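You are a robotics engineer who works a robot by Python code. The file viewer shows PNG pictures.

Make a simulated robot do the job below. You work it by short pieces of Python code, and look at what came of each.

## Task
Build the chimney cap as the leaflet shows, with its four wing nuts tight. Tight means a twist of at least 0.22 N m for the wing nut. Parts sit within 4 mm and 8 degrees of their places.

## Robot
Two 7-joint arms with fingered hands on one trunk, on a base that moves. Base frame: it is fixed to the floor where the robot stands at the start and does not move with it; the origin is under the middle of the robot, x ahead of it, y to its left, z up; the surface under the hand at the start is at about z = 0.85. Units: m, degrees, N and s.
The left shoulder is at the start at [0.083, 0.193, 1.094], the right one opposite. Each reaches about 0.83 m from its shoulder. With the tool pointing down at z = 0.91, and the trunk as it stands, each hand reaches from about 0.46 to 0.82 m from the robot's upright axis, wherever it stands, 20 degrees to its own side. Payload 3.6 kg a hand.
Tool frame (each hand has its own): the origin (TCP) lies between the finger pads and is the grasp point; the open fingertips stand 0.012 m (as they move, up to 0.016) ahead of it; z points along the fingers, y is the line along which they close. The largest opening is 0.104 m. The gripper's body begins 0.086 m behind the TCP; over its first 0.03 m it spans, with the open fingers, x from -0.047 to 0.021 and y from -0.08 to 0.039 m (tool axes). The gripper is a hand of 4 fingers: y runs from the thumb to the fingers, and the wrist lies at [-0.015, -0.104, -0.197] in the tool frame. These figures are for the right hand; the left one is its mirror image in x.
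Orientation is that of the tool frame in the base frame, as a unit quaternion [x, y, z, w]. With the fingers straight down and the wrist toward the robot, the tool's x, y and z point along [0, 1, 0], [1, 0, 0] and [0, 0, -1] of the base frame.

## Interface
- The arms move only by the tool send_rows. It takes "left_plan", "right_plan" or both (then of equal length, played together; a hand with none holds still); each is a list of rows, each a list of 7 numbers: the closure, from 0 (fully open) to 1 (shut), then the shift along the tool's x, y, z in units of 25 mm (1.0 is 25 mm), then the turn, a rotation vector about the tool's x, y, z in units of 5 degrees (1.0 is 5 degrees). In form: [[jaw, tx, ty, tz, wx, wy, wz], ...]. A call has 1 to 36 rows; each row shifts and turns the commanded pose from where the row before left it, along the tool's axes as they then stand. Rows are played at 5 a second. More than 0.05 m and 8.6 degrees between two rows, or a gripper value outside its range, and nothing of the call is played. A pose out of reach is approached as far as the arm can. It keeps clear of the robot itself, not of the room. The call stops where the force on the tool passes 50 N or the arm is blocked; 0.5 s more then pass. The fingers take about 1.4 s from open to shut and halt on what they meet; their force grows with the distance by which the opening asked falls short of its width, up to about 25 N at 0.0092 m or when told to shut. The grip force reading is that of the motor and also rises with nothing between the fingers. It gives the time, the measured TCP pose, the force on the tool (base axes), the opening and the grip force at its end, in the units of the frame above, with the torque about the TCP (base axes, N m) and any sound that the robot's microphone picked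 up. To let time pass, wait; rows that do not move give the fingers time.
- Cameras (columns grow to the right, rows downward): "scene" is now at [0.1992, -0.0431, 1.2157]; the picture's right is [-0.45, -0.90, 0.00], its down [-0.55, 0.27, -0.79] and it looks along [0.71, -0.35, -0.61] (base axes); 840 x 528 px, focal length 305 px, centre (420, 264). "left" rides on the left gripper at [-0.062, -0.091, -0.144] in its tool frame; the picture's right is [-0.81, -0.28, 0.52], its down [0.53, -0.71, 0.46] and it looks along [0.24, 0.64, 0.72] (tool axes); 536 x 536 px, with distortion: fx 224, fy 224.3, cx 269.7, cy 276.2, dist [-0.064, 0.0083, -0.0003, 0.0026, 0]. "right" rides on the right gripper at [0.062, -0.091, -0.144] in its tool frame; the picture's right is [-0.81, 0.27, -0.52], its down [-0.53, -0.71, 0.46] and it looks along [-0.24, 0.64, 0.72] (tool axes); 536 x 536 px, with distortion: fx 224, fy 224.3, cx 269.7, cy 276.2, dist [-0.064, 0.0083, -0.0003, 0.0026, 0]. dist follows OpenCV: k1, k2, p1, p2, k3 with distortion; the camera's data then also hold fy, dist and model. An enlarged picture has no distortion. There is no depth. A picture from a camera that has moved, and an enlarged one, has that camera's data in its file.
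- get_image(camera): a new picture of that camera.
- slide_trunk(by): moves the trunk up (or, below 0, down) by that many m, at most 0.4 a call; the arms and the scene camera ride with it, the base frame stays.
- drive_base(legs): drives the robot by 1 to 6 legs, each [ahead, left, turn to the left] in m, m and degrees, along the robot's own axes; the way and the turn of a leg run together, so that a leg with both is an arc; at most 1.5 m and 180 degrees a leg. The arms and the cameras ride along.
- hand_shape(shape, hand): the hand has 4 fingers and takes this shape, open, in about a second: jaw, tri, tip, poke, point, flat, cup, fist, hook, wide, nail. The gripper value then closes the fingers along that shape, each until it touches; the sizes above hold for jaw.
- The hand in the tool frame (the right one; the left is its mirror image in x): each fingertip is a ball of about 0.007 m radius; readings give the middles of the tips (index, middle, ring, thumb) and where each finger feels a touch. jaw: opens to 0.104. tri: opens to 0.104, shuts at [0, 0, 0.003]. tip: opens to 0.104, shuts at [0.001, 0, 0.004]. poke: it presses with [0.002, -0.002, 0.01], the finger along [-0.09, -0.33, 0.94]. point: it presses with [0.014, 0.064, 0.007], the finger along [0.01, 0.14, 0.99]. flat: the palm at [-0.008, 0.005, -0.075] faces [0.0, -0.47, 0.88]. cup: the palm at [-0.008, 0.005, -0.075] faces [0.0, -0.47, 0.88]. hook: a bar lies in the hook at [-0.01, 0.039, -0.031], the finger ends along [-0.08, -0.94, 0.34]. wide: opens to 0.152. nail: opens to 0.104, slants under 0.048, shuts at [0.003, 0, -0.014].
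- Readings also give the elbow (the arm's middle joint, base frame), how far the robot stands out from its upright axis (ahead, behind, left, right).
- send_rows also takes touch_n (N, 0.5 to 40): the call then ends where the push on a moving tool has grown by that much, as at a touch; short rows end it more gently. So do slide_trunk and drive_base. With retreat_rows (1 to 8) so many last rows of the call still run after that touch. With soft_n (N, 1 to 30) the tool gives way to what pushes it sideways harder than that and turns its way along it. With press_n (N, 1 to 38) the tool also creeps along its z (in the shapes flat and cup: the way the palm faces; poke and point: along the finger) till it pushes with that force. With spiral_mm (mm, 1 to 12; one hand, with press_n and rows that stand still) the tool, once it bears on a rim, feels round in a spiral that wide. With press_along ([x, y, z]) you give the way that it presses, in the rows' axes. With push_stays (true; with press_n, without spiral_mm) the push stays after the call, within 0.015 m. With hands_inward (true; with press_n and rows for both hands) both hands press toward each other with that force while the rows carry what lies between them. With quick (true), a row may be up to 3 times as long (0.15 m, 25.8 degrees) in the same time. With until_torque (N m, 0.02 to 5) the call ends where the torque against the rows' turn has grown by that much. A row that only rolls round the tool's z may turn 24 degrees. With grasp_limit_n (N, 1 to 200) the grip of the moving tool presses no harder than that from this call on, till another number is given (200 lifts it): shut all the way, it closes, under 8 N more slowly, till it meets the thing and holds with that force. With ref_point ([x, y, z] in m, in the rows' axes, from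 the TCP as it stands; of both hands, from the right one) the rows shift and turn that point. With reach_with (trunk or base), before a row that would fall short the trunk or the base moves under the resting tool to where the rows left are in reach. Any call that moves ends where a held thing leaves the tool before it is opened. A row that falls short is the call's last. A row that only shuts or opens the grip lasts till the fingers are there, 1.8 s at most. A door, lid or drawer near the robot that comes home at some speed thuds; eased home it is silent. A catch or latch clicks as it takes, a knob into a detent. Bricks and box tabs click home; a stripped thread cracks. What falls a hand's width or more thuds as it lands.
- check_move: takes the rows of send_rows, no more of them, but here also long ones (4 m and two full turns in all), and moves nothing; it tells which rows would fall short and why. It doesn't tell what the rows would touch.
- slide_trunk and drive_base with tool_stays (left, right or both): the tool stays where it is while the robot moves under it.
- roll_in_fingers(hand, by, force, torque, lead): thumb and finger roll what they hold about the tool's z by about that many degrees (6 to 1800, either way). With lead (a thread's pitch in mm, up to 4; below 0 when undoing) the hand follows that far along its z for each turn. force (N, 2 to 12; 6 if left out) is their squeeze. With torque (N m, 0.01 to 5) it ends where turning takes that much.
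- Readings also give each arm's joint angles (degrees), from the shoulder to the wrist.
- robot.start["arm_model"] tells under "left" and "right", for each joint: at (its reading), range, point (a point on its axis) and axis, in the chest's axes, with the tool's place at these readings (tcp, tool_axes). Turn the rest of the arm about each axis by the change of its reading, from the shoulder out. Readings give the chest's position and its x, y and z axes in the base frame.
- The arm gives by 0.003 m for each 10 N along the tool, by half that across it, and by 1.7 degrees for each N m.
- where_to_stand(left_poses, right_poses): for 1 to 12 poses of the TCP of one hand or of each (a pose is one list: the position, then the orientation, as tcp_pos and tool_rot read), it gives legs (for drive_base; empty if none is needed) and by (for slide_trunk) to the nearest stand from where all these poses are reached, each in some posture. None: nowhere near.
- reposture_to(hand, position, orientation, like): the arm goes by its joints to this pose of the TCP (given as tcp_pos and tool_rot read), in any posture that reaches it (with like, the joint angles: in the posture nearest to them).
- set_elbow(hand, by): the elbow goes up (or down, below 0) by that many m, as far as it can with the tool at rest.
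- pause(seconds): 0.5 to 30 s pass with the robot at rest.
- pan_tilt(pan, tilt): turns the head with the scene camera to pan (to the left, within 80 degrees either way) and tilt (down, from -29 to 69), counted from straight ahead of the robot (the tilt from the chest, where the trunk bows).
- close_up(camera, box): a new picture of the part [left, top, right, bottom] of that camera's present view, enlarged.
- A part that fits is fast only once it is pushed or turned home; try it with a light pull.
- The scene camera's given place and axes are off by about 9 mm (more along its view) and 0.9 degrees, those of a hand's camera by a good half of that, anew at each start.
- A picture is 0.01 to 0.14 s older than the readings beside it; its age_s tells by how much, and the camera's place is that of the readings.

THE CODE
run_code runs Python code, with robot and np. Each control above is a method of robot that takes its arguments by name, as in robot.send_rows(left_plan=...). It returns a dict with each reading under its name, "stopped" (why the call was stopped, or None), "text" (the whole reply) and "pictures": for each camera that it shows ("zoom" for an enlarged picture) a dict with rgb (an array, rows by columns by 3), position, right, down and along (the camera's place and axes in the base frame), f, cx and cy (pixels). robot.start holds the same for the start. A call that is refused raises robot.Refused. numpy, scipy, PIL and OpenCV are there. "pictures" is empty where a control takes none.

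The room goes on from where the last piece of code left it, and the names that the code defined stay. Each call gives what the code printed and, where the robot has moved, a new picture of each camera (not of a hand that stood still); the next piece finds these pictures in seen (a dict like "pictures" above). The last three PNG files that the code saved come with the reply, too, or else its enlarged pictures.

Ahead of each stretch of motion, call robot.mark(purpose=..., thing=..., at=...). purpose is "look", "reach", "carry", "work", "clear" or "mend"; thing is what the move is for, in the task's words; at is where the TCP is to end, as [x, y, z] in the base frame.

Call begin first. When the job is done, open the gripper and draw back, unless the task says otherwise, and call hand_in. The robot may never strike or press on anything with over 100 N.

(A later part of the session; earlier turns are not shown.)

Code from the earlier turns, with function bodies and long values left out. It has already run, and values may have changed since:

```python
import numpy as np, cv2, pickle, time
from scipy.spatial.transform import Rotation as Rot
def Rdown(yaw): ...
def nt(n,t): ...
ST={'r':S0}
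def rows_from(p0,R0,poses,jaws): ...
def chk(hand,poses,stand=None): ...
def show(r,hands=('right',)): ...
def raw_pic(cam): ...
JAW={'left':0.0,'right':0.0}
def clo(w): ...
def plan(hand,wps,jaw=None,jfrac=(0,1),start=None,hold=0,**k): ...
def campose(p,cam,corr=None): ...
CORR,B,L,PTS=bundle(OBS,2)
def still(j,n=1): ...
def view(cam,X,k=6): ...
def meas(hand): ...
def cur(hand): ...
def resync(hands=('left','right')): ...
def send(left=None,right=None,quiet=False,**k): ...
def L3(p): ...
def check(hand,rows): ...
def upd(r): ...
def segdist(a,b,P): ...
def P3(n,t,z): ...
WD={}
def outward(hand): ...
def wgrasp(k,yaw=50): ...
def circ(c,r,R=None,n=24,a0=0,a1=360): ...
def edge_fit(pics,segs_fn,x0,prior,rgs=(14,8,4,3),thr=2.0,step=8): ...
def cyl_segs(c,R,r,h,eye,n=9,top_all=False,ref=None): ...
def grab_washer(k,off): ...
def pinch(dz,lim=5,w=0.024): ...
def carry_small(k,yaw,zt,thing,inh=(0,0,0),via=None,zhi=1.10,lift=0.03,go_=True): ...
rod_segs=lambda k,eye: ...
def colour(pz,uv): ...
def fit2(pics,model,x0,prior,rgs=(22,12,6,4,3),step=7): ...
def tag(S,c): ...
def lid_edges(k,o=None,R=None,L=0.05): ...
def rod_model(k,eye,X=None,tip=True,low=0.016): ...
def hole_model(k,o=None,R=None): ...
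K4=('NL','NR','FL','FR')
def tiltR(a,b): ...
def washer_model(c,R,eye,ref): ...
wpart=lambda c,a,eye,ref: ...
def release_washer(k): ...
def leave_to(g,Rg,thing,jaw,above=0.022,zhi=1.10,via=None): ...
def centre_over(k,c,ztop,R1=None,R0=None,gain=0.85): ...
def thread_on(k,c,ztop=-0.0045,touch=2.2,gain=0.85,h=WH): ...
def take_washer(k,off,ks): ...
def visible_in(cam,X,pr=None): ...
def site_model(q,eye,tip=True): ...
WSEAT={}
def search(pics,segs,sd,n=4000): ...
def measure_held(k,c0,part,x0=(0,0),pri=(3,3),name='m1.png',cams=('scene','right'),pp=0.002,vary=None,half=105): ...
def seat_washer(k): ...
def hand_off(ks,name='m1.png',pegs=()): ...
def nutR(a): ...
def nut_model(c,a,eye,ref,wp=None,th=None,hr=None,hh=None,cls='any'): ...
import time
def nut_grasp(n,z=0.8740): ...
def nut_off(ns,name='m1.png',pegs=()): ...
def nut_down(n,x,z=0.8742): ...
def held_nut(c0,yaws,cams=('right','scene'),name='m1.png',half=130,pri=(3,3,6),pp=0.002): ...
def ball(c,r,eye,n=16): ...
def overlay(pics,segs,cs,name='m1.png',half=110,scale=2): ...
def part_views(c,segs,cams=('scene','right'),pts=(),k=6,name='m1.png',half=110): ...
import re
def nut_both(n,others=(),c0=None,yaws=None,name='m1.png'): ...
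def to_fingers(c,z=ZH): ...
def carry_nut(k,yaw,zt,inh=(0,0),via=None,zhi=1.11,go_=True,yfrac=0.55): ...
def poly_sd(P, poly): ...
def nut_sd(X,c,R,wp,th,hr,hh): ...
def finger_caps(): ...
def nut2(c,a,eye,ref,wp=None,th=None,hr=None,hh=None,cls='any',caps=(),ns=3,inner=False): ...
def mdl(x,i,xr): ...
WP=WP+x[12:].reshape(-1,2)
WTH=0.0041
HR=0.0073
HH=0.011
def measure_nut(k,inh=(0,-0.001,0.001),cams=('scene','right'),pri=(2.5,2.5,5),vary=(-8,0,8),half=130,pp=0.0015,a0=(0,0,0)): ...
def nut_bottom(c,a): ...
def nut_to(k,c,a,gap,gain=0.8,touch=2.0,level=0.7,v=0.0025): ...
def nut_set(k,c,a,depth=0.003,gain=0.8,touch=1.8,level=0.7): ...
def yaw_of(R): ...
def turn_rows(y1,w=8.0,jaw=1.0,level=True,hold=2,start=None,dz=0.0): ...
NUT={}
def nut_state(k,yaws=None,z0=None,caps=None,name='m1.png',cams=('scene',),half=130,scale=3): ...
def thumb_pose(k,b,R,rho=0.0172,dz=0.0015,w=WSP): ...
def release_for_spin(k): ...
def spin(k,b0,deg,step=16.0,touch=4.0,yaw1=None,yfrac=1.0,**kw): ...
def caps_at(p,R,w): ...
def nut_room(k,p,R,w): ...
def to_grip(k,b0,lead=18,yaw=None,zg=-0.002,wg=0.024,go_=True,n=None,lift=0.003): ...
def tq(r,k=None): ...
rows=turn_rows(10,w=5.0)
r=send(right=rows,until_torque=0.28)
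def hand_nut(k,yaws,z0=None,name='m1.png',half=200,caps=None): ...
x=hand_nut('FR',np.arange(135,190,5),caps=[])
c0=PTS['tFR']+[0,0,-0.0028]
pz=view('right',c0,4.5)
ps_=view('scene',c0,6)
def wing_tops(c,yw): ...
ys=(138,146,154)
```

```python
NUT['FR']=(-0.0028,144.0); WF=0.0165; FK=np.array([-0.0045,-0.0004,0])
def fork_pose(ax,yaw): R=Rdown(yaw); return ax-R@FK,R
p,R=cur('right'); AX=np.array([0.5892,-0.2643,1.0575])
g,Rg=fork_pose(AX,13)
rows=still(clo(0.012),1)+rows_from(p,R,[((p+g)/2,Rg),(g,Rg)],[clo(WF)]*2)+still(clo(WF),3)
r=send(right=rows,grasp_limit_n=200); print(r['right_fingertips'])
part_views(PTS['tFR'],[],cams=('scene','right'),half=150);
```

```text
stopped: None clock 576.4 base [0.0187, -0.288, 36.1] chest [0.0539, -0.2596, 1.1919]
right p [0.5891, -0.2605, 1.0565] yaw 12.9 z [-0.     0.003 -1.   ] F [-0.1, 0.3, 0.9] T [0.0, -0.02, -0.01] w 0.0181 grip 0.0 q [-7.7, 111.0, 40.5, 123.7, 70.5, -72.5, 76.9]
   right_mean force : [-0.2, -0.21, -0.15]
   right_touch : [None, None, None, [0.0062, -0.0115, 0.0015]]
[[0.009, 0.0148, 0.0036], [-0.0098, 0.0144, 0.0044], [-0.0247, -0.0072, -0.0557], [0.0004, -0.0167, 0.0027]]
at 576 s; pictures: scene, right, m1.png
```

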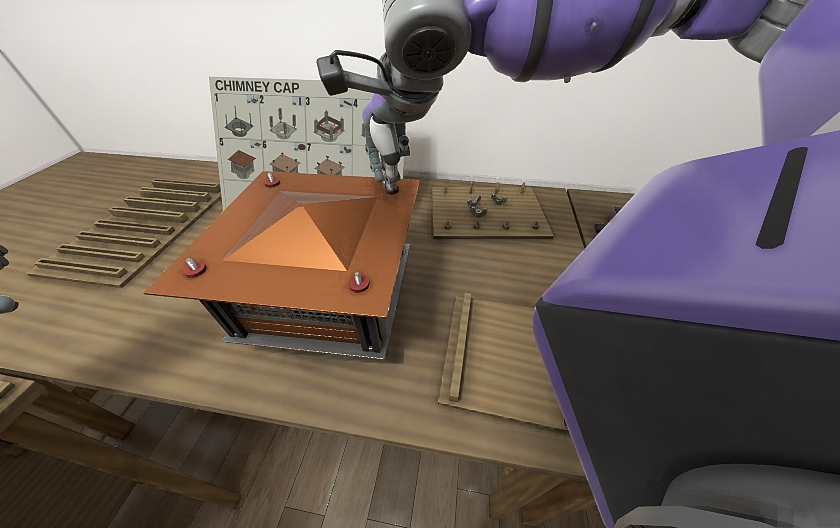

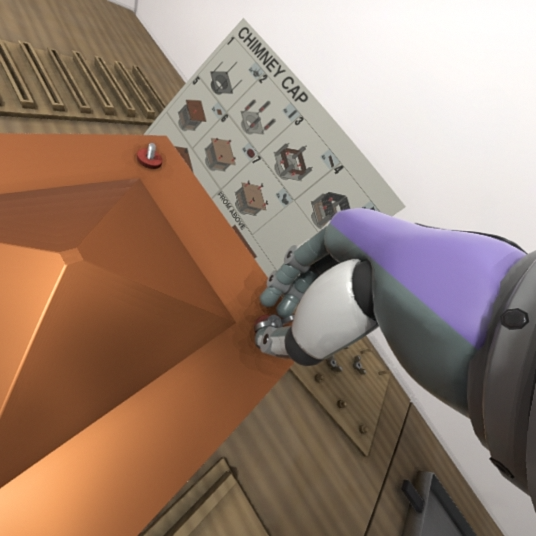

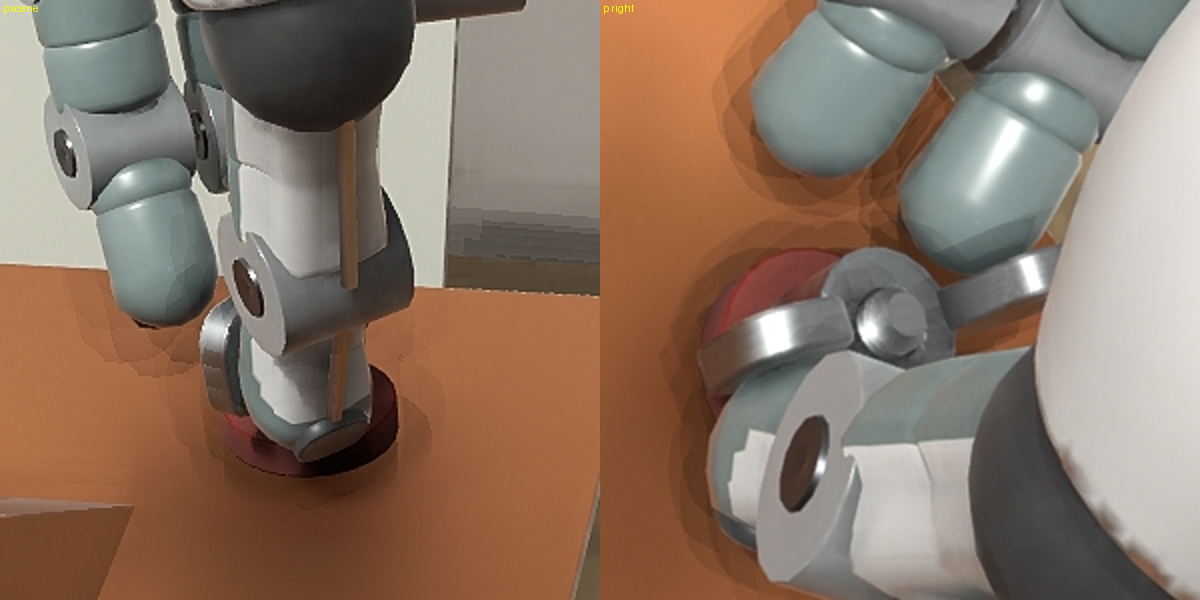

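```python
def fork_rows(ax,y1,w=4.0,hold=2,jaw=None):
    p,R=cur('right'); y0=yaw_of(R); y0+=360*(y0<-90); n=max(4,int(np.ceil(abs(y1-y0)/w))+1); u=np.r_[0.5,np.ones(n-2),0.5]; u=np.cumsum(u)/u.sum()
    e=p-fork_pose(ax,y0)[0]; ps=[fork_pose(ax+e*(1-min(1,3*s)),y0+(y1-y0)*s) for s in u]; j=clo(WF) if jaw is None else jaw
    return rows_from(p,R,ps,[j]*n)+still(j,hold)
def twist(r,ax):
    p,R=meas('right'); F=np.array(r.get('right_mean force') or r['right_ft_force']); return r['right_torque'][2]+np.cross(p-ax,F)[2]
p,R=cur('right'); AX=p+R@FK-R@np.array([0.0003,0.0003,0]); print(AX)
rows=fork_rows(AX,-54); assert check('right',rows)
r=send(right=rows,until_torque=0.28); print(r['right_fingertips'],'twist %.3f'%twist(r,AX))
part_views(PTS['tFR'],[],cams=('scene','right'),half=150);
```

```text
[ 0.5891 -0.2648  1.0572]
stopped: stopped in row 8 (right hand): the torque grew by the amount asked; the commanded pose is now the measured one clock 578.5 base [0.0187, -0.2881, 36.1] chest [0.0526, -0.2599, 1.1948]
right p [0.5899, -0.259, 1.0582] yaw -10.5 z [-0.003  0.    -1.   ] F [0.4, 0.6, 0.6] T [-0.03, -0.04, 0.19] w 0.017 grip 6.8 q [-13.2, 121.1, 42.9, 121.1, 72.8, -83.5, 103.0]
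   right_touch : [None, [-0.0118, 0.0168, 0.0038], None, [-0.0003, -0.0143, 0.0031]]
   stopped in row 8 (right hand) : the torque grew by the amount asked; the commanded pose is now the measured one
[[0.0084, 0.0105, 0.0025], [-0.0081, 0.0183, 0.0054], [-0.0248, -0.0058, -0.0632], [-0.0047, -0.0172, 0.0025]] twist 0.188
at 578 s; pictures: scene, right, m1.png
```

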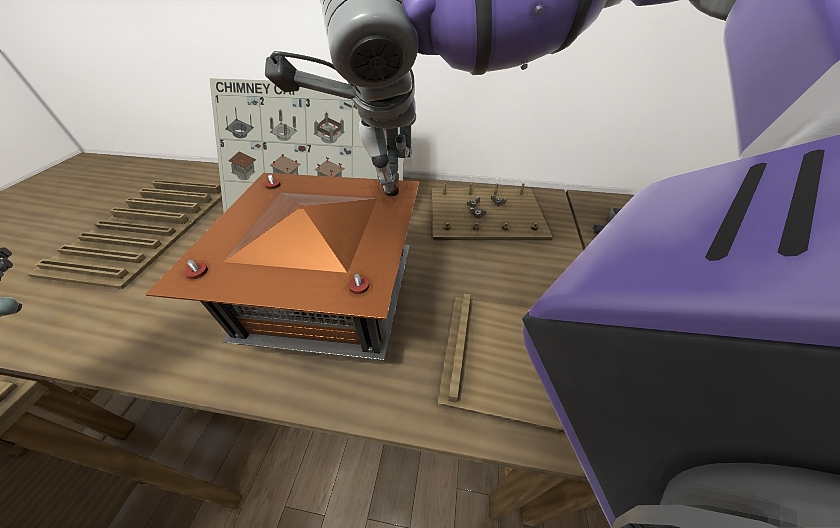

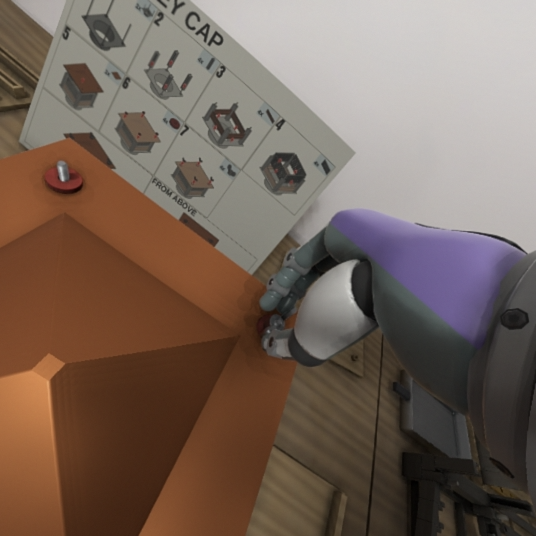

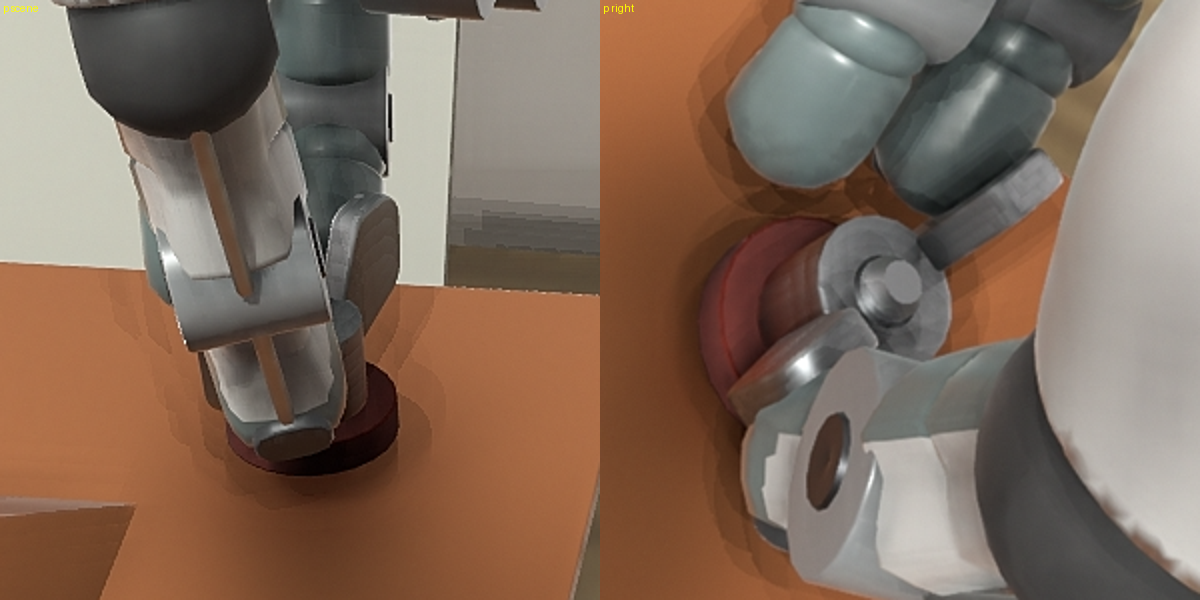

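```python
def wing_yaw(k,yaws,name='m1.png',half=150):
    T=PTS['t'+k]; c0=T+[0,0,NUT[k][0]]; caps=finger_caps(); pics=[('right',view('right',c0,4.5))]; eye=campose(pics[0][1],'right')[0]; bs=(-1e9,)
    for yw in yaws:
        S=[s[:2] for s in nut2(c0,(0,0,yw),eye,None,caps=caps)]
        if len(S)<2: continue
        d,sc=search(pics,[S],np.array([0.0012,0.0012,0.0003]),n=1500)
        if sc>bs[0]: bs=(sc,d,yw)
    mdl=lambda x,i,xr:nut2(c0+x[:3],(0,0,x[3]),eye,(c0+xr[:3],(0,0,xr[3])),caps=caps)
    x,sd=fit2(pics,mdl,np.r_[bs[1],bs[2]],[0.001,0.001,0.0003,5],rgs=(7,5,4),step=5)
    overlay(pics,[[s[:2] for s in mdl(x,0,x)]],[c0],name,half=half); print('offset mm',np.round(x[:3]*1000,1),'wing yaw %.1f'%(x[3]%180)); NUT[k]=(NUT[k][0],x[3]%180); return x
x=wing_yaw('FR',np.arange(130,156,4),'m2.png')
p,R=cur('right'); y0=yaw_of(R); ax=p+R@FK; ws=[0.013,0.010,0.008,0.006,0.006,0.006]
ps=[fork_pose(ax,y0-1.0*(i+1)) for i in range(len(ws))]
r=send(right=rows_from(p,R,ps,[clo(w) for w in ws])+still(clo(0.006),2),until_torque=0.17); print(r['right_fingertips'],'twist %.3f'%twist(r,AX))
x=wing_yaw('FR',np.arange(100,150,4))
```

```text
edges per picture {0: 74} within 1.5 px 63/74
offset mm [1.7 0.2 0.1] wing yaw 141.6
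stopped: None clock 580.9 base [0.0187, -0.288, 36.1] chest [0.0531, -0.2599, 1.1948]
right p [0.5917, -0.26, 1.0593] yaw -16.8 z [ 0.005  0.004 -1.   ] F [5.0, 2.0, 3.3] T [0.0, 0.01, 0.24] w 0.0074 grip 7.3 q [-13.8, 123.4, 43.0, 119.8, 74.5, -86.1, 108.9]
   right_mean force : [4.61, 1.47, 2.35]
   right_touch : [None, [-0.0111, 0.0143, 0.0051], None, [-0.0061, -0.0083, 0.0046]]
[[0.0086, 0.0081, 0.003], [-0.0059, 0.0164, 0.0049], [-0.0245, -0.0052, -0.0648], [-0.0064, -0.005, 0.0002]] twist 0.222
edges per picture {0: 49} within 1.5 px 43/49
offset mm [-0.7  0.4  0. ] wing yaw 134.2
at 581 s; pictures: scene, right, m2.png, m1.png
```

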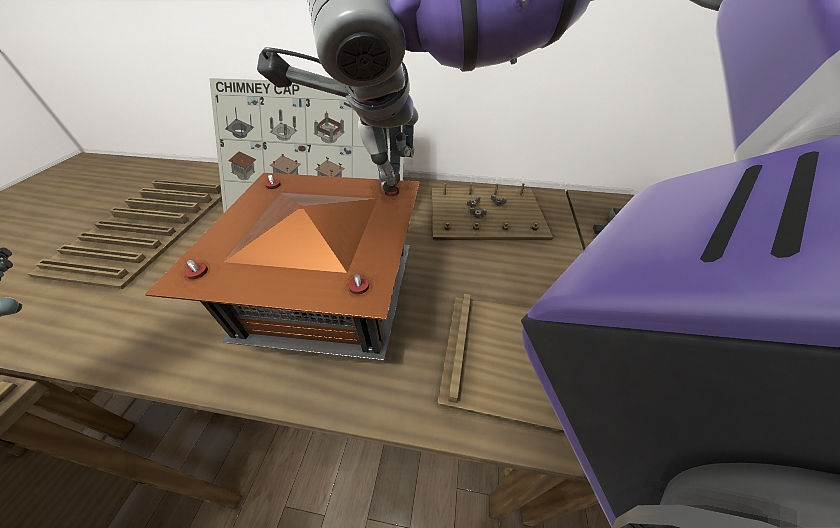

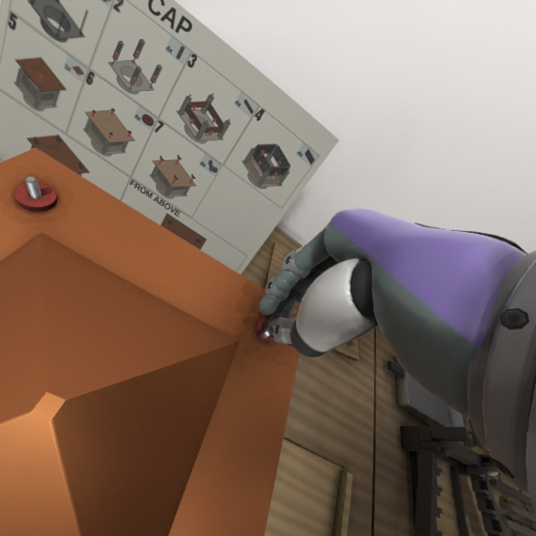

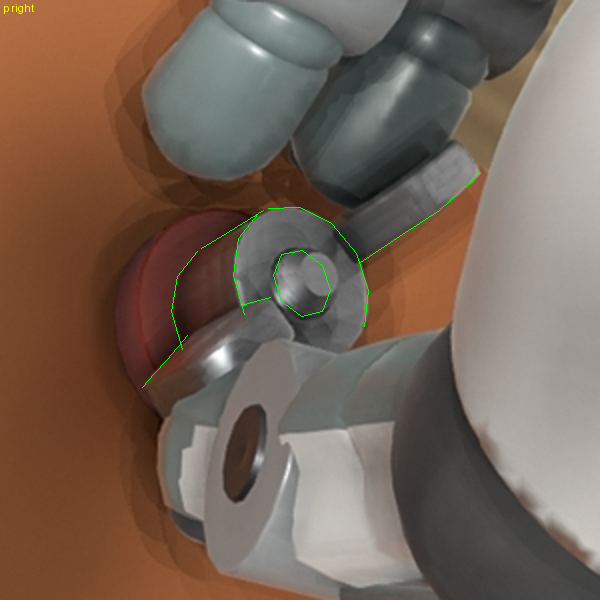

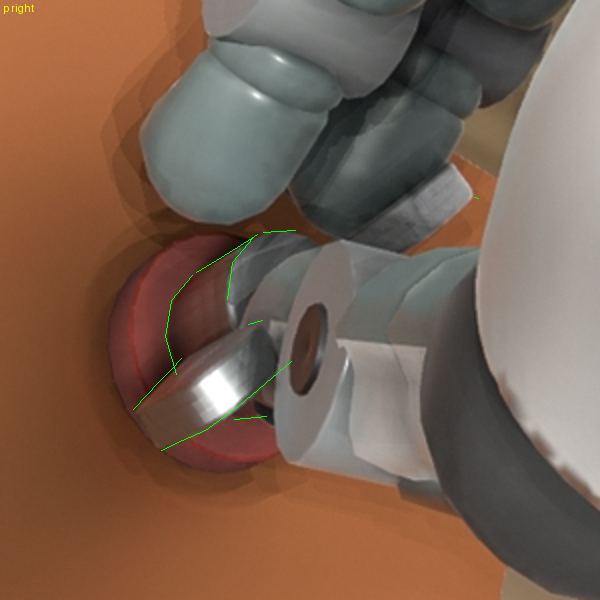

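```python
JX=np.array([-0.0125,0.0,0])
def jaw_pose(ax,yaw): R=Rdown(yaw); return ax-R@JX,R
AXJ=np.array([0.5896,-0.2647,1.0543])
p,R=cur('right'); y0=yaw_of(R); g,Rg=jaw_pose(AXJ,44); up=g+[0,0,0.03]
ps=[fork_pose(p+R@FK+[0,0,0.001],y0+5),fork_pose(p+R@FK+[0,0,0.004],y0+11),fork_pose(p+R@FK+[0,0,0.012],y0+14)]
rows=rows_from(p,R,ps,[clo(0.012),clo(0.018),clo(0.022)]); JAW['right']=clo(0.022)
rows+=plan('right',[(np.r_[ps[-1][0][:2],up[2]],Rdown(y0+20)),(up,Rg)],start=ps[-1],v=0.012,w=8,acc=0.008,blend=0.008)
assert check('right',rows); robot.mark(purpose='mend',thing='wing nut',at=L3(g))
r=send(right=rows); assert not r['stopped']
r=upd(robot.hand_shape(shape='jaw',hand='right')); JAW['right']=0.0; resync(('right',)); show(r); print(r['right_fingertips'])
nut_state('FR',yaws=np.arange(120,150,5),caps=[],half=110);
x=wing_yaw('FR',[NUT['FR'][1]],'m2.png')
```

```text
stopped: None clock 583.5 base [0.0187, -0.288, 36.1] chest [0.0529, -0.2601, 1.1948]
right p [0.5824, -0.256, 1.0824] yaw 43.6 z [ 0.003  0.001 -1.   ] F [-0.9, 0.0, 0.2] T [-0.02, 0.0, 0.02] w 0.0216 grip 0.0 q [-4.3, 103.2, 42.7, 119.3, 85.1, -62.4, 34.9]
stopped: None clock 584.4 base [0.0187, -0.288, 36.1] chest [0.0528, -0.2601, 1.1948]
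right p [0.5822, -0.256, 1.0825] yaw 43.5 z [ 0.  0. -1.] F [1.1, 0.3, 0.3] T [-0.02, -0.02, 0.02] w 0.096 grip 0.2 q [-4.3, 103.2, 42.7, 119.4, 84.9, -62.4, 35.1]
[[0.0062, 0.0579, 0.003], [-0.011, 0.057, 0.0049], [-0.0265, 0.0529, 0.0026], [0.0001, -0.0595, 0.0014]]
edges per picture {0: 145} within 1.5 px 132/145
FR hub top over rod tip mm -2.88 gap to washer mm -0.28 wing yaw 136.2 view off [-0.2 -0.3  0.3]
edges per picture {0: 121} within 1.5 px 99/121
offset mm [1.6 1.  0. ] wing yaw 135.8
at 585 s; pictures: scene, right, m1.png, m2.png
```

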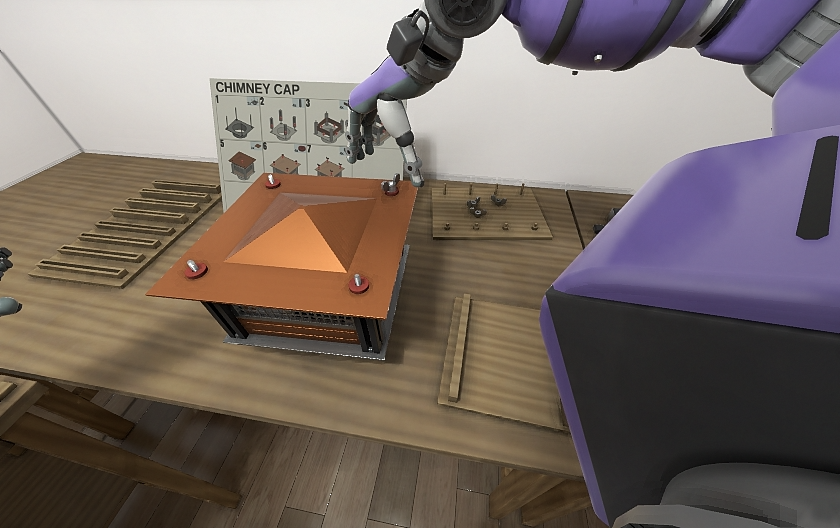

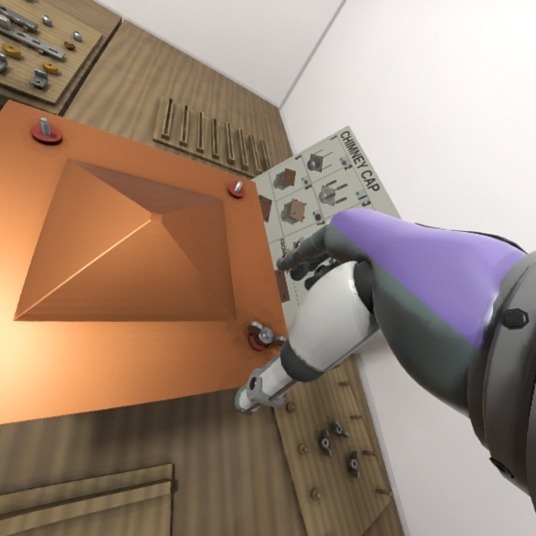

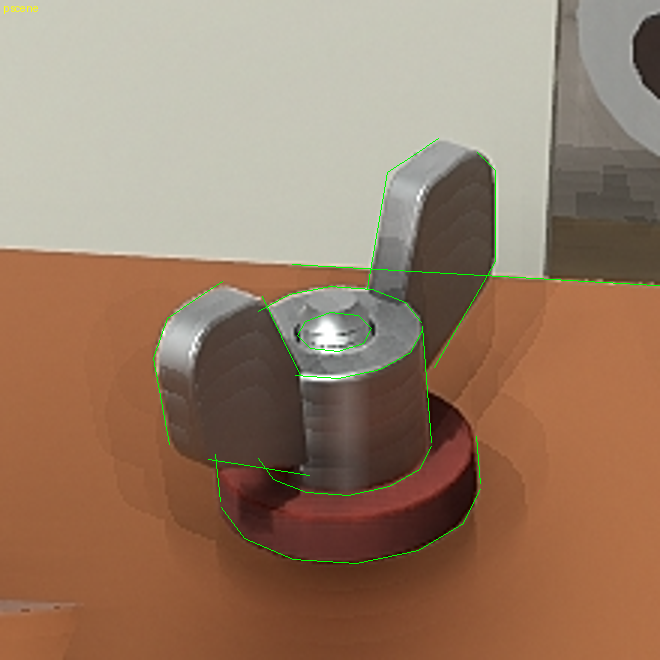

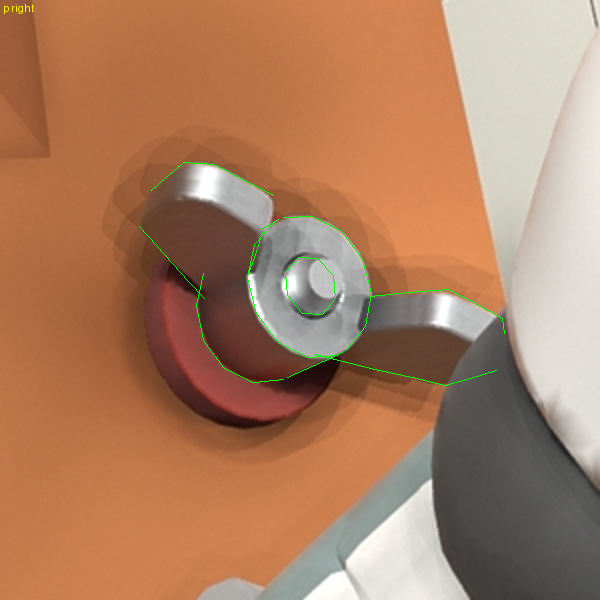

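```python
AXJ=np.array([0.590,-0.2638,1.0545]); g,Rg=jaw_pose(AXJ,46); p,R=cur('right')
rows=plan('right',[(np.r_[g[:2],g[2]+0.018],Rg),(g,Rg)],jaw=clo(0.026),jfrac=(0,0.6),v=0.005,acc=0.002,blend=0.005,hold=1)
r=send(right=rows,touch_n=3); print(len(rows),r['right_fingertips']); assert not r['stopped']
robot.mark(purpose='work',thing='wing nut',at=L3(g))
r=send(right=still(1.0,3),grasp_limit_n=15); print(r['right_fingertips'],'twist %.3f'%twist(r,AXJ))
part_views(PTS['tFR'],[],cams=('scene','right'),half=170);
```

```text
stopped: None clock 586.5 base [0.0187, -0.288, 36.1] chest [0.0528, -0.2601, 1.1948]
right p [0.5786, -0.254, 1.0559] yaw 46.0 z [ 0.003  0.001 -1.   ] F [0.1, -0.5, -0.8] T [-0.01, -0.01, 0.02] w 0.0252 grip 0.0 q [-6.8, 102.3, 40.6, 120.4, 82.4, -58.4, 33.8]
9 [[0.0055, 0.0205, 0.0041], [-0.0111, 0.0189, 0.0039], [-0.0273, 0.0212, -0.0003], [0.0002, -0.0194, 0.0027]]
stopped: None clock 588.2 base [0.0187, -0.2881, 36.1] chest [0.0525, -0.2601, 1.1948]
right p [0.5797, -0.2545, 1.0555] yaw 46.1 z [ 0.  0. -1.] F [-2.6, 0.7, -0.1] T [-0.02, -0.04, 0.13] w 0.0048 grip 15.1 q [-6.8, 102.3, 40.6, 120.5, 82.5, -58.3, 33.6]
   right_mean force : [-0.18, 0.43, 0.2]
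   right_touch : [[0.0042, 0.0015, 0.0007], [-0.0133, 0.0061, 0.004], [-0.0272, 0.0024, 0.0009], [-0.0008, -0.0021, 0.0013]]
[[0.0049, 0.0011, 0.0006], [-0.0112, 0.011, 0.0026], [-0.0283, 0.0057, 0.0013], [-0.0012, -0.0073, 0.0022]] twist 0.127
at 588 s; pictures: scene, right, m1.png
```

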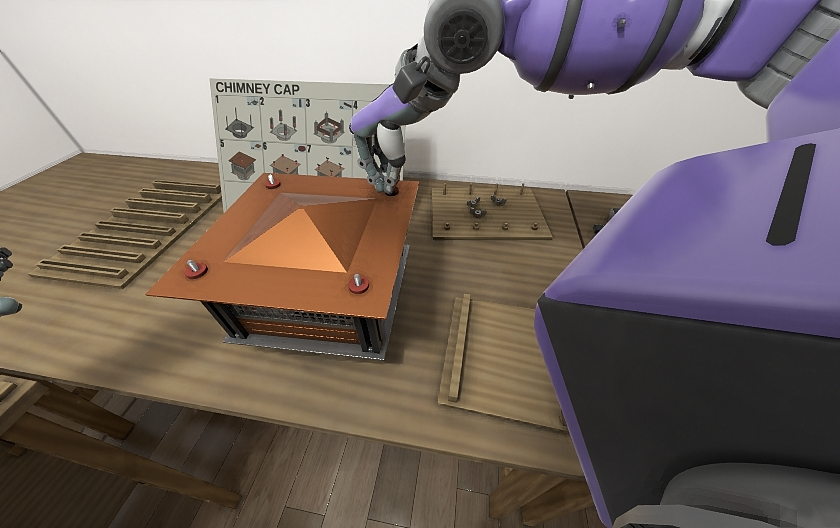

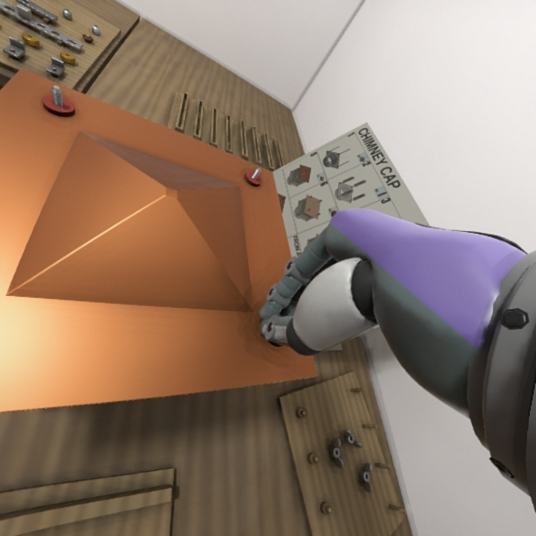

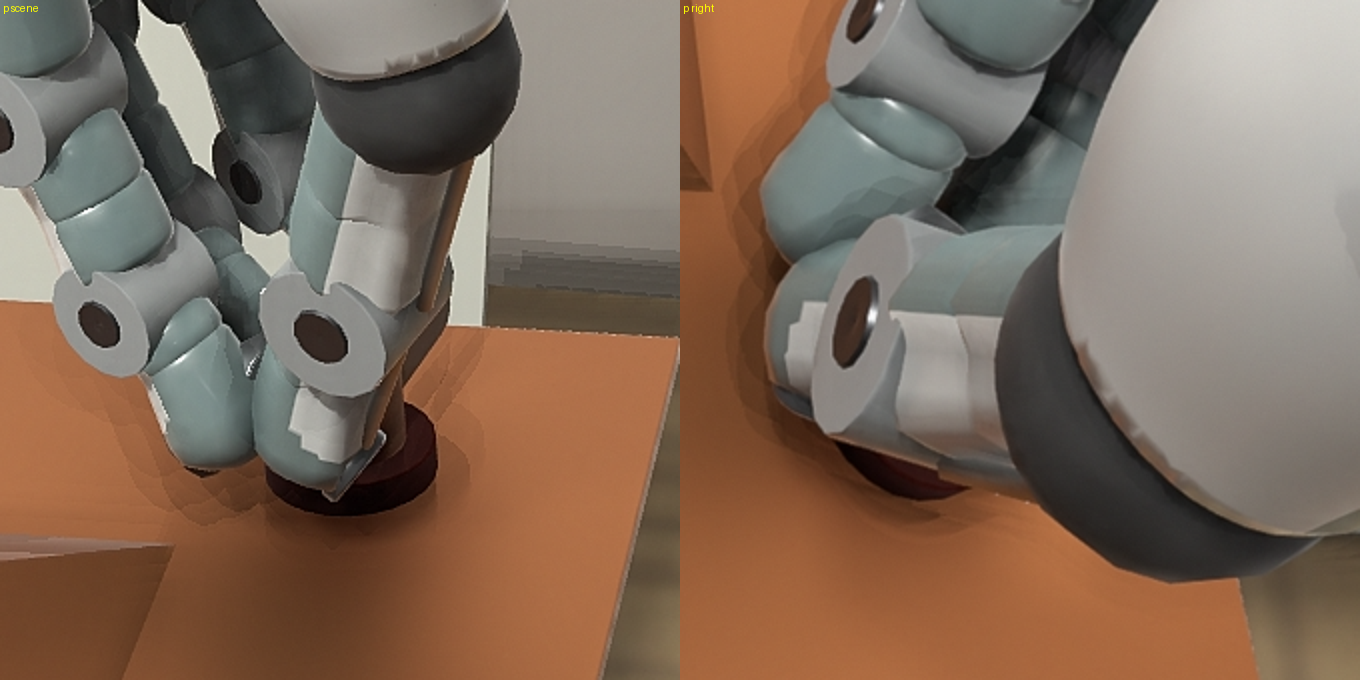

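```python
def about_rows(off,y1,w=3.5,hold=2,jaw=1.0):
    p,R=cur('right'); y0=yaw_of(R); y0+=360*(y0<-90); ax=p+R@off; n=max(4,int(np.ceil(abs(y1-y0)/w))+1); u=np.r_[0.5,np.ones(n-2),0.5]; u=np.cumsum(u)/u.sum()
    ps=[(ax-Rdown(y0+(y1-y0)*s)@off,Rdown(y0+(y1-y0)*s)) for s in u]
    return rows_from(p,R,ps,[jaw]*n)+still(jaw,hold),ax
rows,ax=about_rows(np.array([-0.0145,0,0]),-50); assert check('right',rows); print(ax,len(rows))
r=send(right=rows,until_torque=0.23,grasp_limit_n=22); print(r['right_fingertips'],'twist %.3f'%twist(r,ax))
part_views(PTS['tFR'],[],cams=('scene','right'),half=170);
```

```text
[ 0.5907 -0.2648  1.055 ] 31
stopped: stopped in row 16 (right hand): the torque grew by the amount asked; the commanded pose is now the measured one clock 594.0 base [0.0188, -0.2881, 36.1] chest [0.0528, -0.2604, 1.1945]
right p [0.5877, -0.2486, 1.0547] yaw -1.6 z [-0.004  0.004 -1.   ] F [-1.0, 0.9, 0.0] T [-0.01, -0.01, 0.31] w 0.0033 grip 21.9 q [-12.7, 119.5, 42.6, 122.0, 71.3, -78.5, 95.6]
   right_touch : [[0.0021, 0.0017, 0.0031], [-0.0132, 0.0076, 0.0043], [-0.0278, 0.0053, -0.0001], [-0.0001, -0.0022, 0.0011]]
   stopped in row 16 (right hand) : the torque grew by the amount asked; the commanded pose is now the measured one
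[[0.0049, -0.0001, 0.0011], [-0.0112, 0.011, 0.0026], [-0.0282, 0.0085, 0.0], [-0.0012, -0.0073, 0.0022]] twist 0.324
at 594 s; pictures: scene, right, m1.png
```

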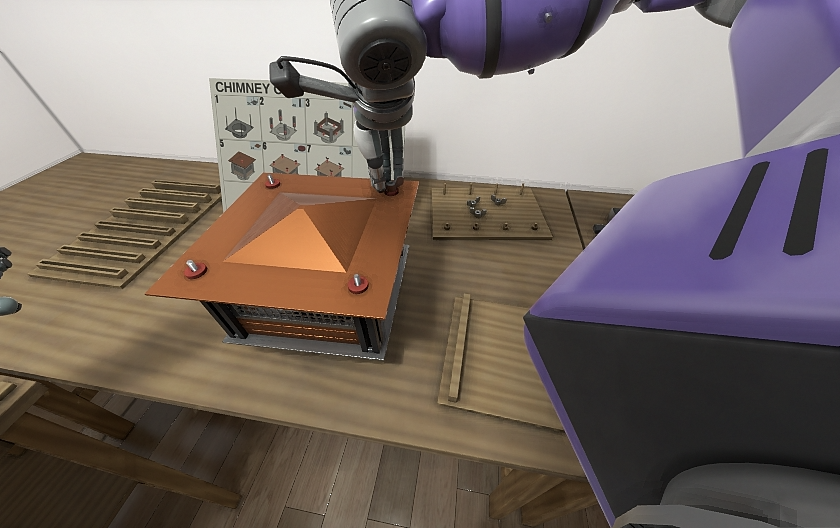

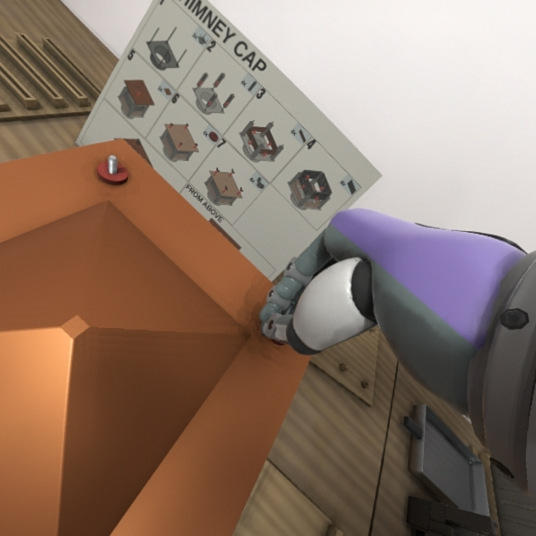

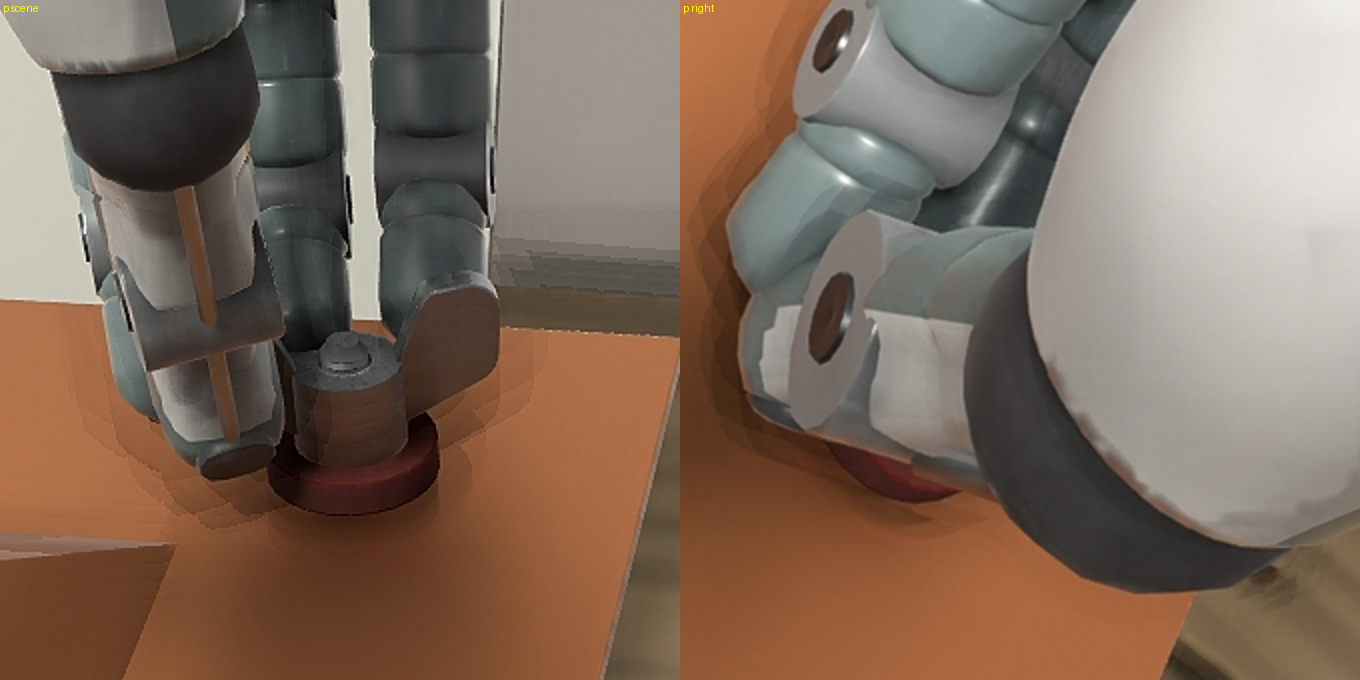

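```python
TW={'FR':0.324}; NUT['FR']=(-0.003,97.0)
def Rt_(y,al): return Rdown(y)@Rot.from_euler('x',al,degrees=True).as_matrix()
def short_rows(hand,poses):
    t=chk(hand,poses)['text'].split('\n')[0]
    if t.startswith('every'): return [],''
    m=re.search(r'row ([\d, ]+)\(',t); return [int(v)-1 for v in m[1].replace(' ','').split(',') if v],t[m.end():m.end()+50]
gN,RN=nut_grasp('n3',0.90)
for k in ('NL','FL','NR'):
    ax=PTS['t'+k]+[0,0,-0.002]
    for al in (0,14,21,28):
        out=[]
        for ys in (np.arange(90,-181,-10),np.arange(90,271,10)):
            ps=[(np.r_[0.6,-0.28,1.12],Rdown(50)),(ax+[0,0,0.05],Rt_(90,al))]+[(ax-Rt_(y,al)@JX,Rt_(y,al)) for y in ys]
            bad,why=short_rows('right',ps); out.append([int(ys[i-2]) if i>=2 else 'way' for i in bad]); out.append(why[:32])
        print(k,al,'short at',out[0][:4],out[1],'|',out[2][:4],out[3])
```

```text
NL 0 short at [30, 20, 10, 0] row 9: joint 2 at its end (1 is  | [160, 170, 180, 190] row 10: joint 2 at its end (1 is
NL 14 short at [50, 40, 30, 20] row 7: joint 2 at its end (1 is  | [130, 140, 150, 160] row 7: joint 2 at its end (1 is 
NL 21 short at ['way', 90, 80, 70] row 2: joint 2 at its end (1 is  | ['way', 90, 100, 110] row 2: joint 2 at its end (1 is 
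NL 28 short at ['way', 90, 80, 70] row 2: joint 2 at its end (1 is  | ['way', 90, 100, 110] row 2: joint 2 at its end (1 is 
FL 0 short at [-10, -20, -30, -40] row 13: joint 2 at its end (1 is | [130, 140, 150, 160] row 7: joint 2 at its end (1 is 
FL 14 short at ['way', 0, -10, -20] row 2: joint 2 at its end (1 is  | ['way', 120, 130, 140] row 2: joint 2 at its end (1 is 
FL 21 short at ['way', 90, 80, 70] row 2: joint 2 at its end (1 is  | ['way', 90, 100, 110] row 2: joint 2 at its end (1 is 
FL 28 short at ['way', 90, 80, 70] row 2: joint 2 at its end (1 is  | ['way', 90, 100, 110] row 2: joint 2 at its end (1 is 
NR 0 short at [70, 60, 50, 40] row 5: joint 4 at its end (1 is  | [] 
NR 14 short at [-80, -90, -100, -110] row 20: joint 2, 7 at its end (1 | [] 
NR 21 short at [-90, -100, -110, -120] row 21: joint 2, 7 at its end (1 | [] 
NR 28 short at [-90, -100, -110, -120] row 21: joint 2, 7 at its end (1 | []
at 594 s; pictures: scene
```

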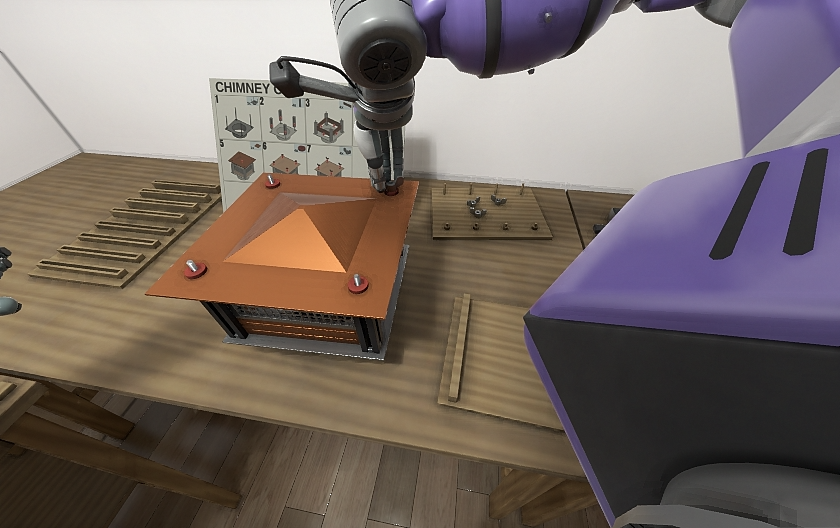

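```python
def short_rows(hand,poses,stand=None,dz=0.0):
    poses=[(p-[0,0,dz],R) for p,R in poses]
    t=chk(hand,poses,stand)['text'].split('\n')[0]
    if t.startswith('every'): return [],''
    m=re.search(r'row ([\d, ]+)\(',t); return [int(v)-1 for v in m[1].replace(' ','').split(',') if v],t[m.end():m.end()+50]
def yaw_range(k,al,stand=None,dz=0.0,y0=70):
    ax=PTS['t'+k]+[0,0,-0.002]; lim=[]
    for ys in (np.arange(y0,-121,-15),np.arange(y0,251,15)):
        ps=[(ax+[0,0,0.04],Rt_(y0,al))]+[(ax-Rt_(y,al)@JX,Rt_(y,al)) for y in ys]
        bad,why=short_rows('right',ps,stand,dz); bad=[b for b in bad]
        lim.append(None if bad and bad[0]<=1 else int(ys[bad[0]-2]) if bad else int(ys[-1]))
    return lim
def nuts_ok(stand=None,dz=0.0):
    s=''
    for n in ('n3','n2','n4'):
        g,Rg=nut_grasp(n,0.871); s+='+' if not short_rows('right',[(g+[0,0,0.2],Rg),(g+[0,0,0.05],Rg),(g,Rg)],stand,dz)[0] else '-'
    return s
t0=time.time()
for dn,dt,dh,dz in [(0,0,0,0),(0,0,0,0.06),(0,0,0,0.11),(0,0.06,0,0),(0,0.12,0,0),(0,0.19,0,0),(0,0,10,0),(0,0,20,0),(0,0.06,10,0),(0,0,10,0.06),(0,0.06,0,0.06)]:
    st=(nt(0.102+dn,-0.27+dt),36.1+dh)
    print((dn,dt,dh,dz),nuts_ok(st,dz),{k+str(al):yaw_range(k,al,st,dz) for k in ('NL','FL') for al in (0,14)})
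print(time.time()-t0)
```

```text
(0, 0, 0, 0) +++ {'NL0': [40, 145], 'NL14': [70, 115], 'FL0': [-5, 115], 'FL14': [10, 100]}
(0, 0, 0, 0.06) +++ {'NL0': [40, 145], 'NL14': [55, 130], 'FL0': [-5, 115], 'FL14': [10, 115]}
(0, 0, 0, 0.11) +-+ {'NL0': [40, 145], 'NL14': [55, 130], 'FL0': [-5, 115], 'FL14': [10, 115]}
(0, 0.06, 0, 0) +++ {'NL0': [10, 175], 'NL14': [10, 190], 'FL0': [-35, 145], 'FL14': [-50, 160]}
(0, 0.12, 0, 0) +++ {'NL0': [-5, 220], 'NL14': [-65, 250], 'FL0': [-65, 175], 'FL14': [-110, 235]}
(0, 0.19, 0, 0) +++ {'NL0': [None, None], 'NL14': [-65, 250], 'FL0': [-110, 220], 'FL14': [-110, 235]}
(0, 0, 10, 0) +++ {'NL0': [-5, 190], 'NL14': [-35, 220], 'FL0': [-50, 145], 'FL14': [-80, 190]}
(0, 0, 20, 0) +++ {'NL0': [-65, 250], 'NL14': [-65, 250], 'FL0': [-95, 175], 'FL14': [-110, 235]}
(0, 0.06, 10, 0) +++ {'NL0': [-35, 235], 'NL14': [-65, 250], 'FL0': [-80, 190], 'FL14': [-110, 235]}
(0, 0, 10, 0.06) +++ {'NL0': [-5, 190], 'NL14': [-35, 235], 'FL0': [-50, 160], 'FL14': [-95, 190]}
(0, 0.06, 0, 0.06) +++ {'NL0': [10, 175], 'NL14': [10, 190], 'FL0': [-35, 145], 'FL14': [-65, 175]}
62.458773136138916
at 594 s; pictures: scene
```

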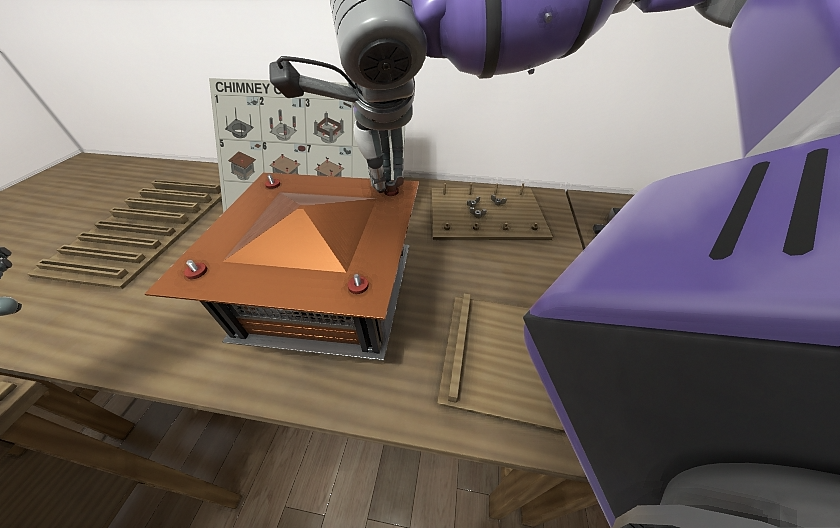

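```python
def caps_list(T):
    C=[]
    for i in (0,1,2):
        t=np.array(T[i],float); a=t+[0,0.0115,-0.0155]; C+=[(t,a,0.007),(t+[0,0.003,0.005],t+[0,0.0031,0.005],0.004),(a-[0.002,0,0],a+[0.002,0,0],0.0085),(a,a+[0,0.012,-0.024],0.008)]
    t=np.array(T[3],float); a=t+[0,-0.007,-0.022]; C+=[(t,a,0.0072),(t+[0,-0.003,0.005],t+[0,-0.0031,0.005],0.004),(a-[0.003,0,0],a+[0.003,0,0],0.009),(a,a+[-0.002,-0.009,-0.028],0.009)]
    return C
def caps_at(p,R,w):
    y=w/2+0.0072; C=caps_list([(0.006,y,0.0038),(-0.011,y,0.004),(-0.0275,y+0.001,0.0),(0,-w/2-0.008,0.003)])
    P=np.concatenate([a+np.linspace(0,1,5)[:,None]*(b-a) for a,b,_ in C]); return p+P@R.T,np.repeat([c[2] for c in C],5)
def finger_caps():
    p,R=meas('right'); T=np.array(ST['r']['right_fingertips'])+[-0.0012,-0.0005,-0.001]; C=caps_list(T); a=T[3]+[0,-0.007,-0.022]
    C=[(u,v,r_+0.0003) for u,v,r_ in C]+[(a+[-0.004,-0.01,-0.03],a+[-0.005,-0.012,-0.05],0.016)]
    return [(p+R@u,p+R@v,r_) for u,v,r_ in C]
def nut_dist(X,c,yw):
    L=(X-c)@nutR((0,0,yw))
    hub=np.hypot(np.maximum(np.hypot(L[:,0],L[:,1])-HR,0),np.maximum(np.maximum(-L[:,2],L[:,2]-HH),0))
    return np.minimum(hub,np.hypot(np.maximum(poly_sd(np.c_[np.abs(L[:,0]),-L[:,2]],WP),0),np.maximum(np.abs(L[:,1])-WTH/2,0)))
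NIN=np.array([-0.0018,0.0003,0])
def board_room(n,w,left,dy=0):
    Rg=Rdown(WD[n]-90+dy); g=np.r_[PTS[n+'top'][:2],0.8735]-Rg@NIN; X,r_=caps_at(g,Rg,w)
    o={q:round(1000*(nut_dist(X,PTS[q+'top'],WD[q])-r_).min(),1) for q in left}
    o['pegs']=round(1000*min((segdist(np.r_[PTS['p%dtop'%i][:2],0.86],np.r_[PTS['p%dtop'%i][:2],0.892],X)-r_-0.003).min() for i in (1,2,3,4)),1); return o
for n,left in (('n3',('n3','n2','n4')),('n4',('n3','n2','n4')),('n2',('n2','n4')),('n4',('n2','n4'))):
    for w in (0.022,0.026): print(n,w,board_room(n,w,left))
for al in (6,10): print('NR',al,yaw_range('NR',al,y0=130))
```

```text
n3 0.022 {'n3': np.float64(4.9), 'n2': np.float64(4.3), 'n4': np.float64(23.5), 'pegs': np.float64(45.0)}
n3 0.026 {'n3': np.float64(6.9), 'n2': np.float64(2.9), 'n4': np.float64(21.9), 'pegs': np.float64(43.3)}
n4 0.022 {'n3': np.float64(30.8), 'n2': np.float64(27.3), 'n4': np.float64(4.9), 'pegs': np.float64(3.7)}
n4 0.026 {'n3': np.float64(28.8), 'n2': np.float64(27.4), 'n4': np.float64(6.9), 'pegs': np.float64(2.6)}
n2 0.022 {'n2': np.float64(4.9), 'n4': np.float64(28.4), 'pegs': np.float64(1.2)}
n2 0.026 {'n2': np.float64(6.9), 'n4': np.float64(30.1), 'pegs': np.float64(-0.7)}
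n4 0.022 {'n2': np.float64(27.3), 'n4': np.float64(4.9), 'pegs': np.float64(3.7)}
n4 0.026 {'n2': np.float64(27.4), 'n4': np.float64(6.9), 'pegs': np.float64(2.6)}
NR 6 [70, 250]
NR 10 [-65, 250]
at 594 s; pictures: scene
```

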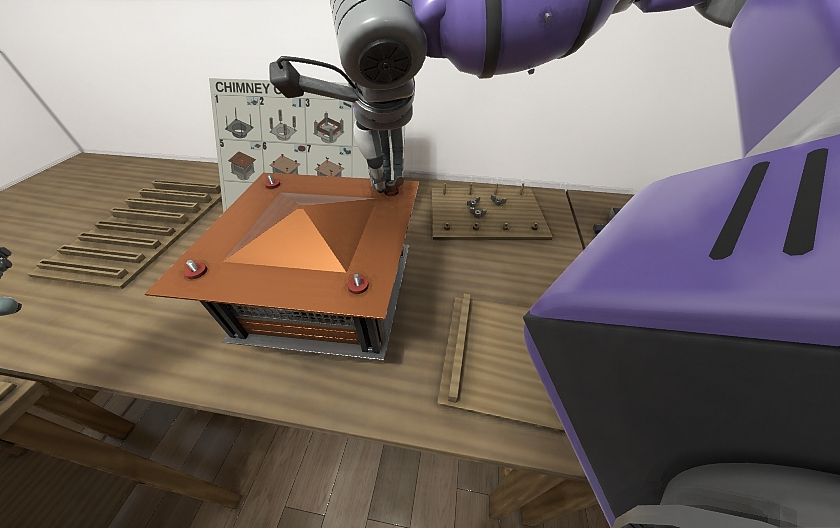

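```python
def nut_grasp(n,z=0.8706,off=(0.0025,-0.0005),dy=0):
    Rg=Rdown(WD[n]-90+dy); return np.r_[PTS[n+'top'][:2]+off,z]-Rg@NIN,Rg
def let_go(w=0.022):
    robot.mark(purpose='clear',thing='wing nut',at=L3(cur('right')[0]+[0,0,0.04]))
    return send(right=still(clo(w),1),quiet=True)
r=let_go(); print(r['right_width'],r['right_fingertips'],r['clock'])
g,Rg=nut_grasp('n3'); r=leave_to(g,Rg,'wing nut',clo(0.022),above=0.030)
x=nut_off(['n3','n2','n4'],name='m2.png')
nut_state('FR',yaws=np.arange(80,115,5),caps=[],half=100);
```

```text
0.0235 [[0.0059, 0.0181, 0.0038], [-0.0112, 0.0182, 0.0037], [-0.0282, 0.0181, 0.0002], [0.0005, -0.0188, 0.0031]] 595.5
18 room 46 69 92 213
stopped: None clock 599.2 base [0.0187, -0.288, 36.1] chest [0.0511, -0.2611, 1.1985]
right p [0.7448, -0.467, 0.8992] yaw -24.7 z [-0.002 -0.001 -1.   ] F [-0.3, -0.4, -0.5] T [0.03, 0.01, 0.01] w 0.0229 grip 0.0 q [-28.3, 106.2, 26.7, 87.7, 58.9, -54.3, 90.3]
   right_mean force : [0.03, 0.37, 0.2]
edges per picture {0: 86, 1: 81, 2: 33} within 1.5 px 169/200
offset mm [ 0.1 -0.1  1.3] wing turn [ 1.4 -0.2  1.7]
edges per picture {0: 156} within 1.5 px 143/156
FR hub top over rod tip mm -2.98 gap to washer mm -0.38 wing yaw 94.6 view off [0.3 0.1 0.2]
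at 599 s; pictures: scene, right, m2.png, m1.png
```

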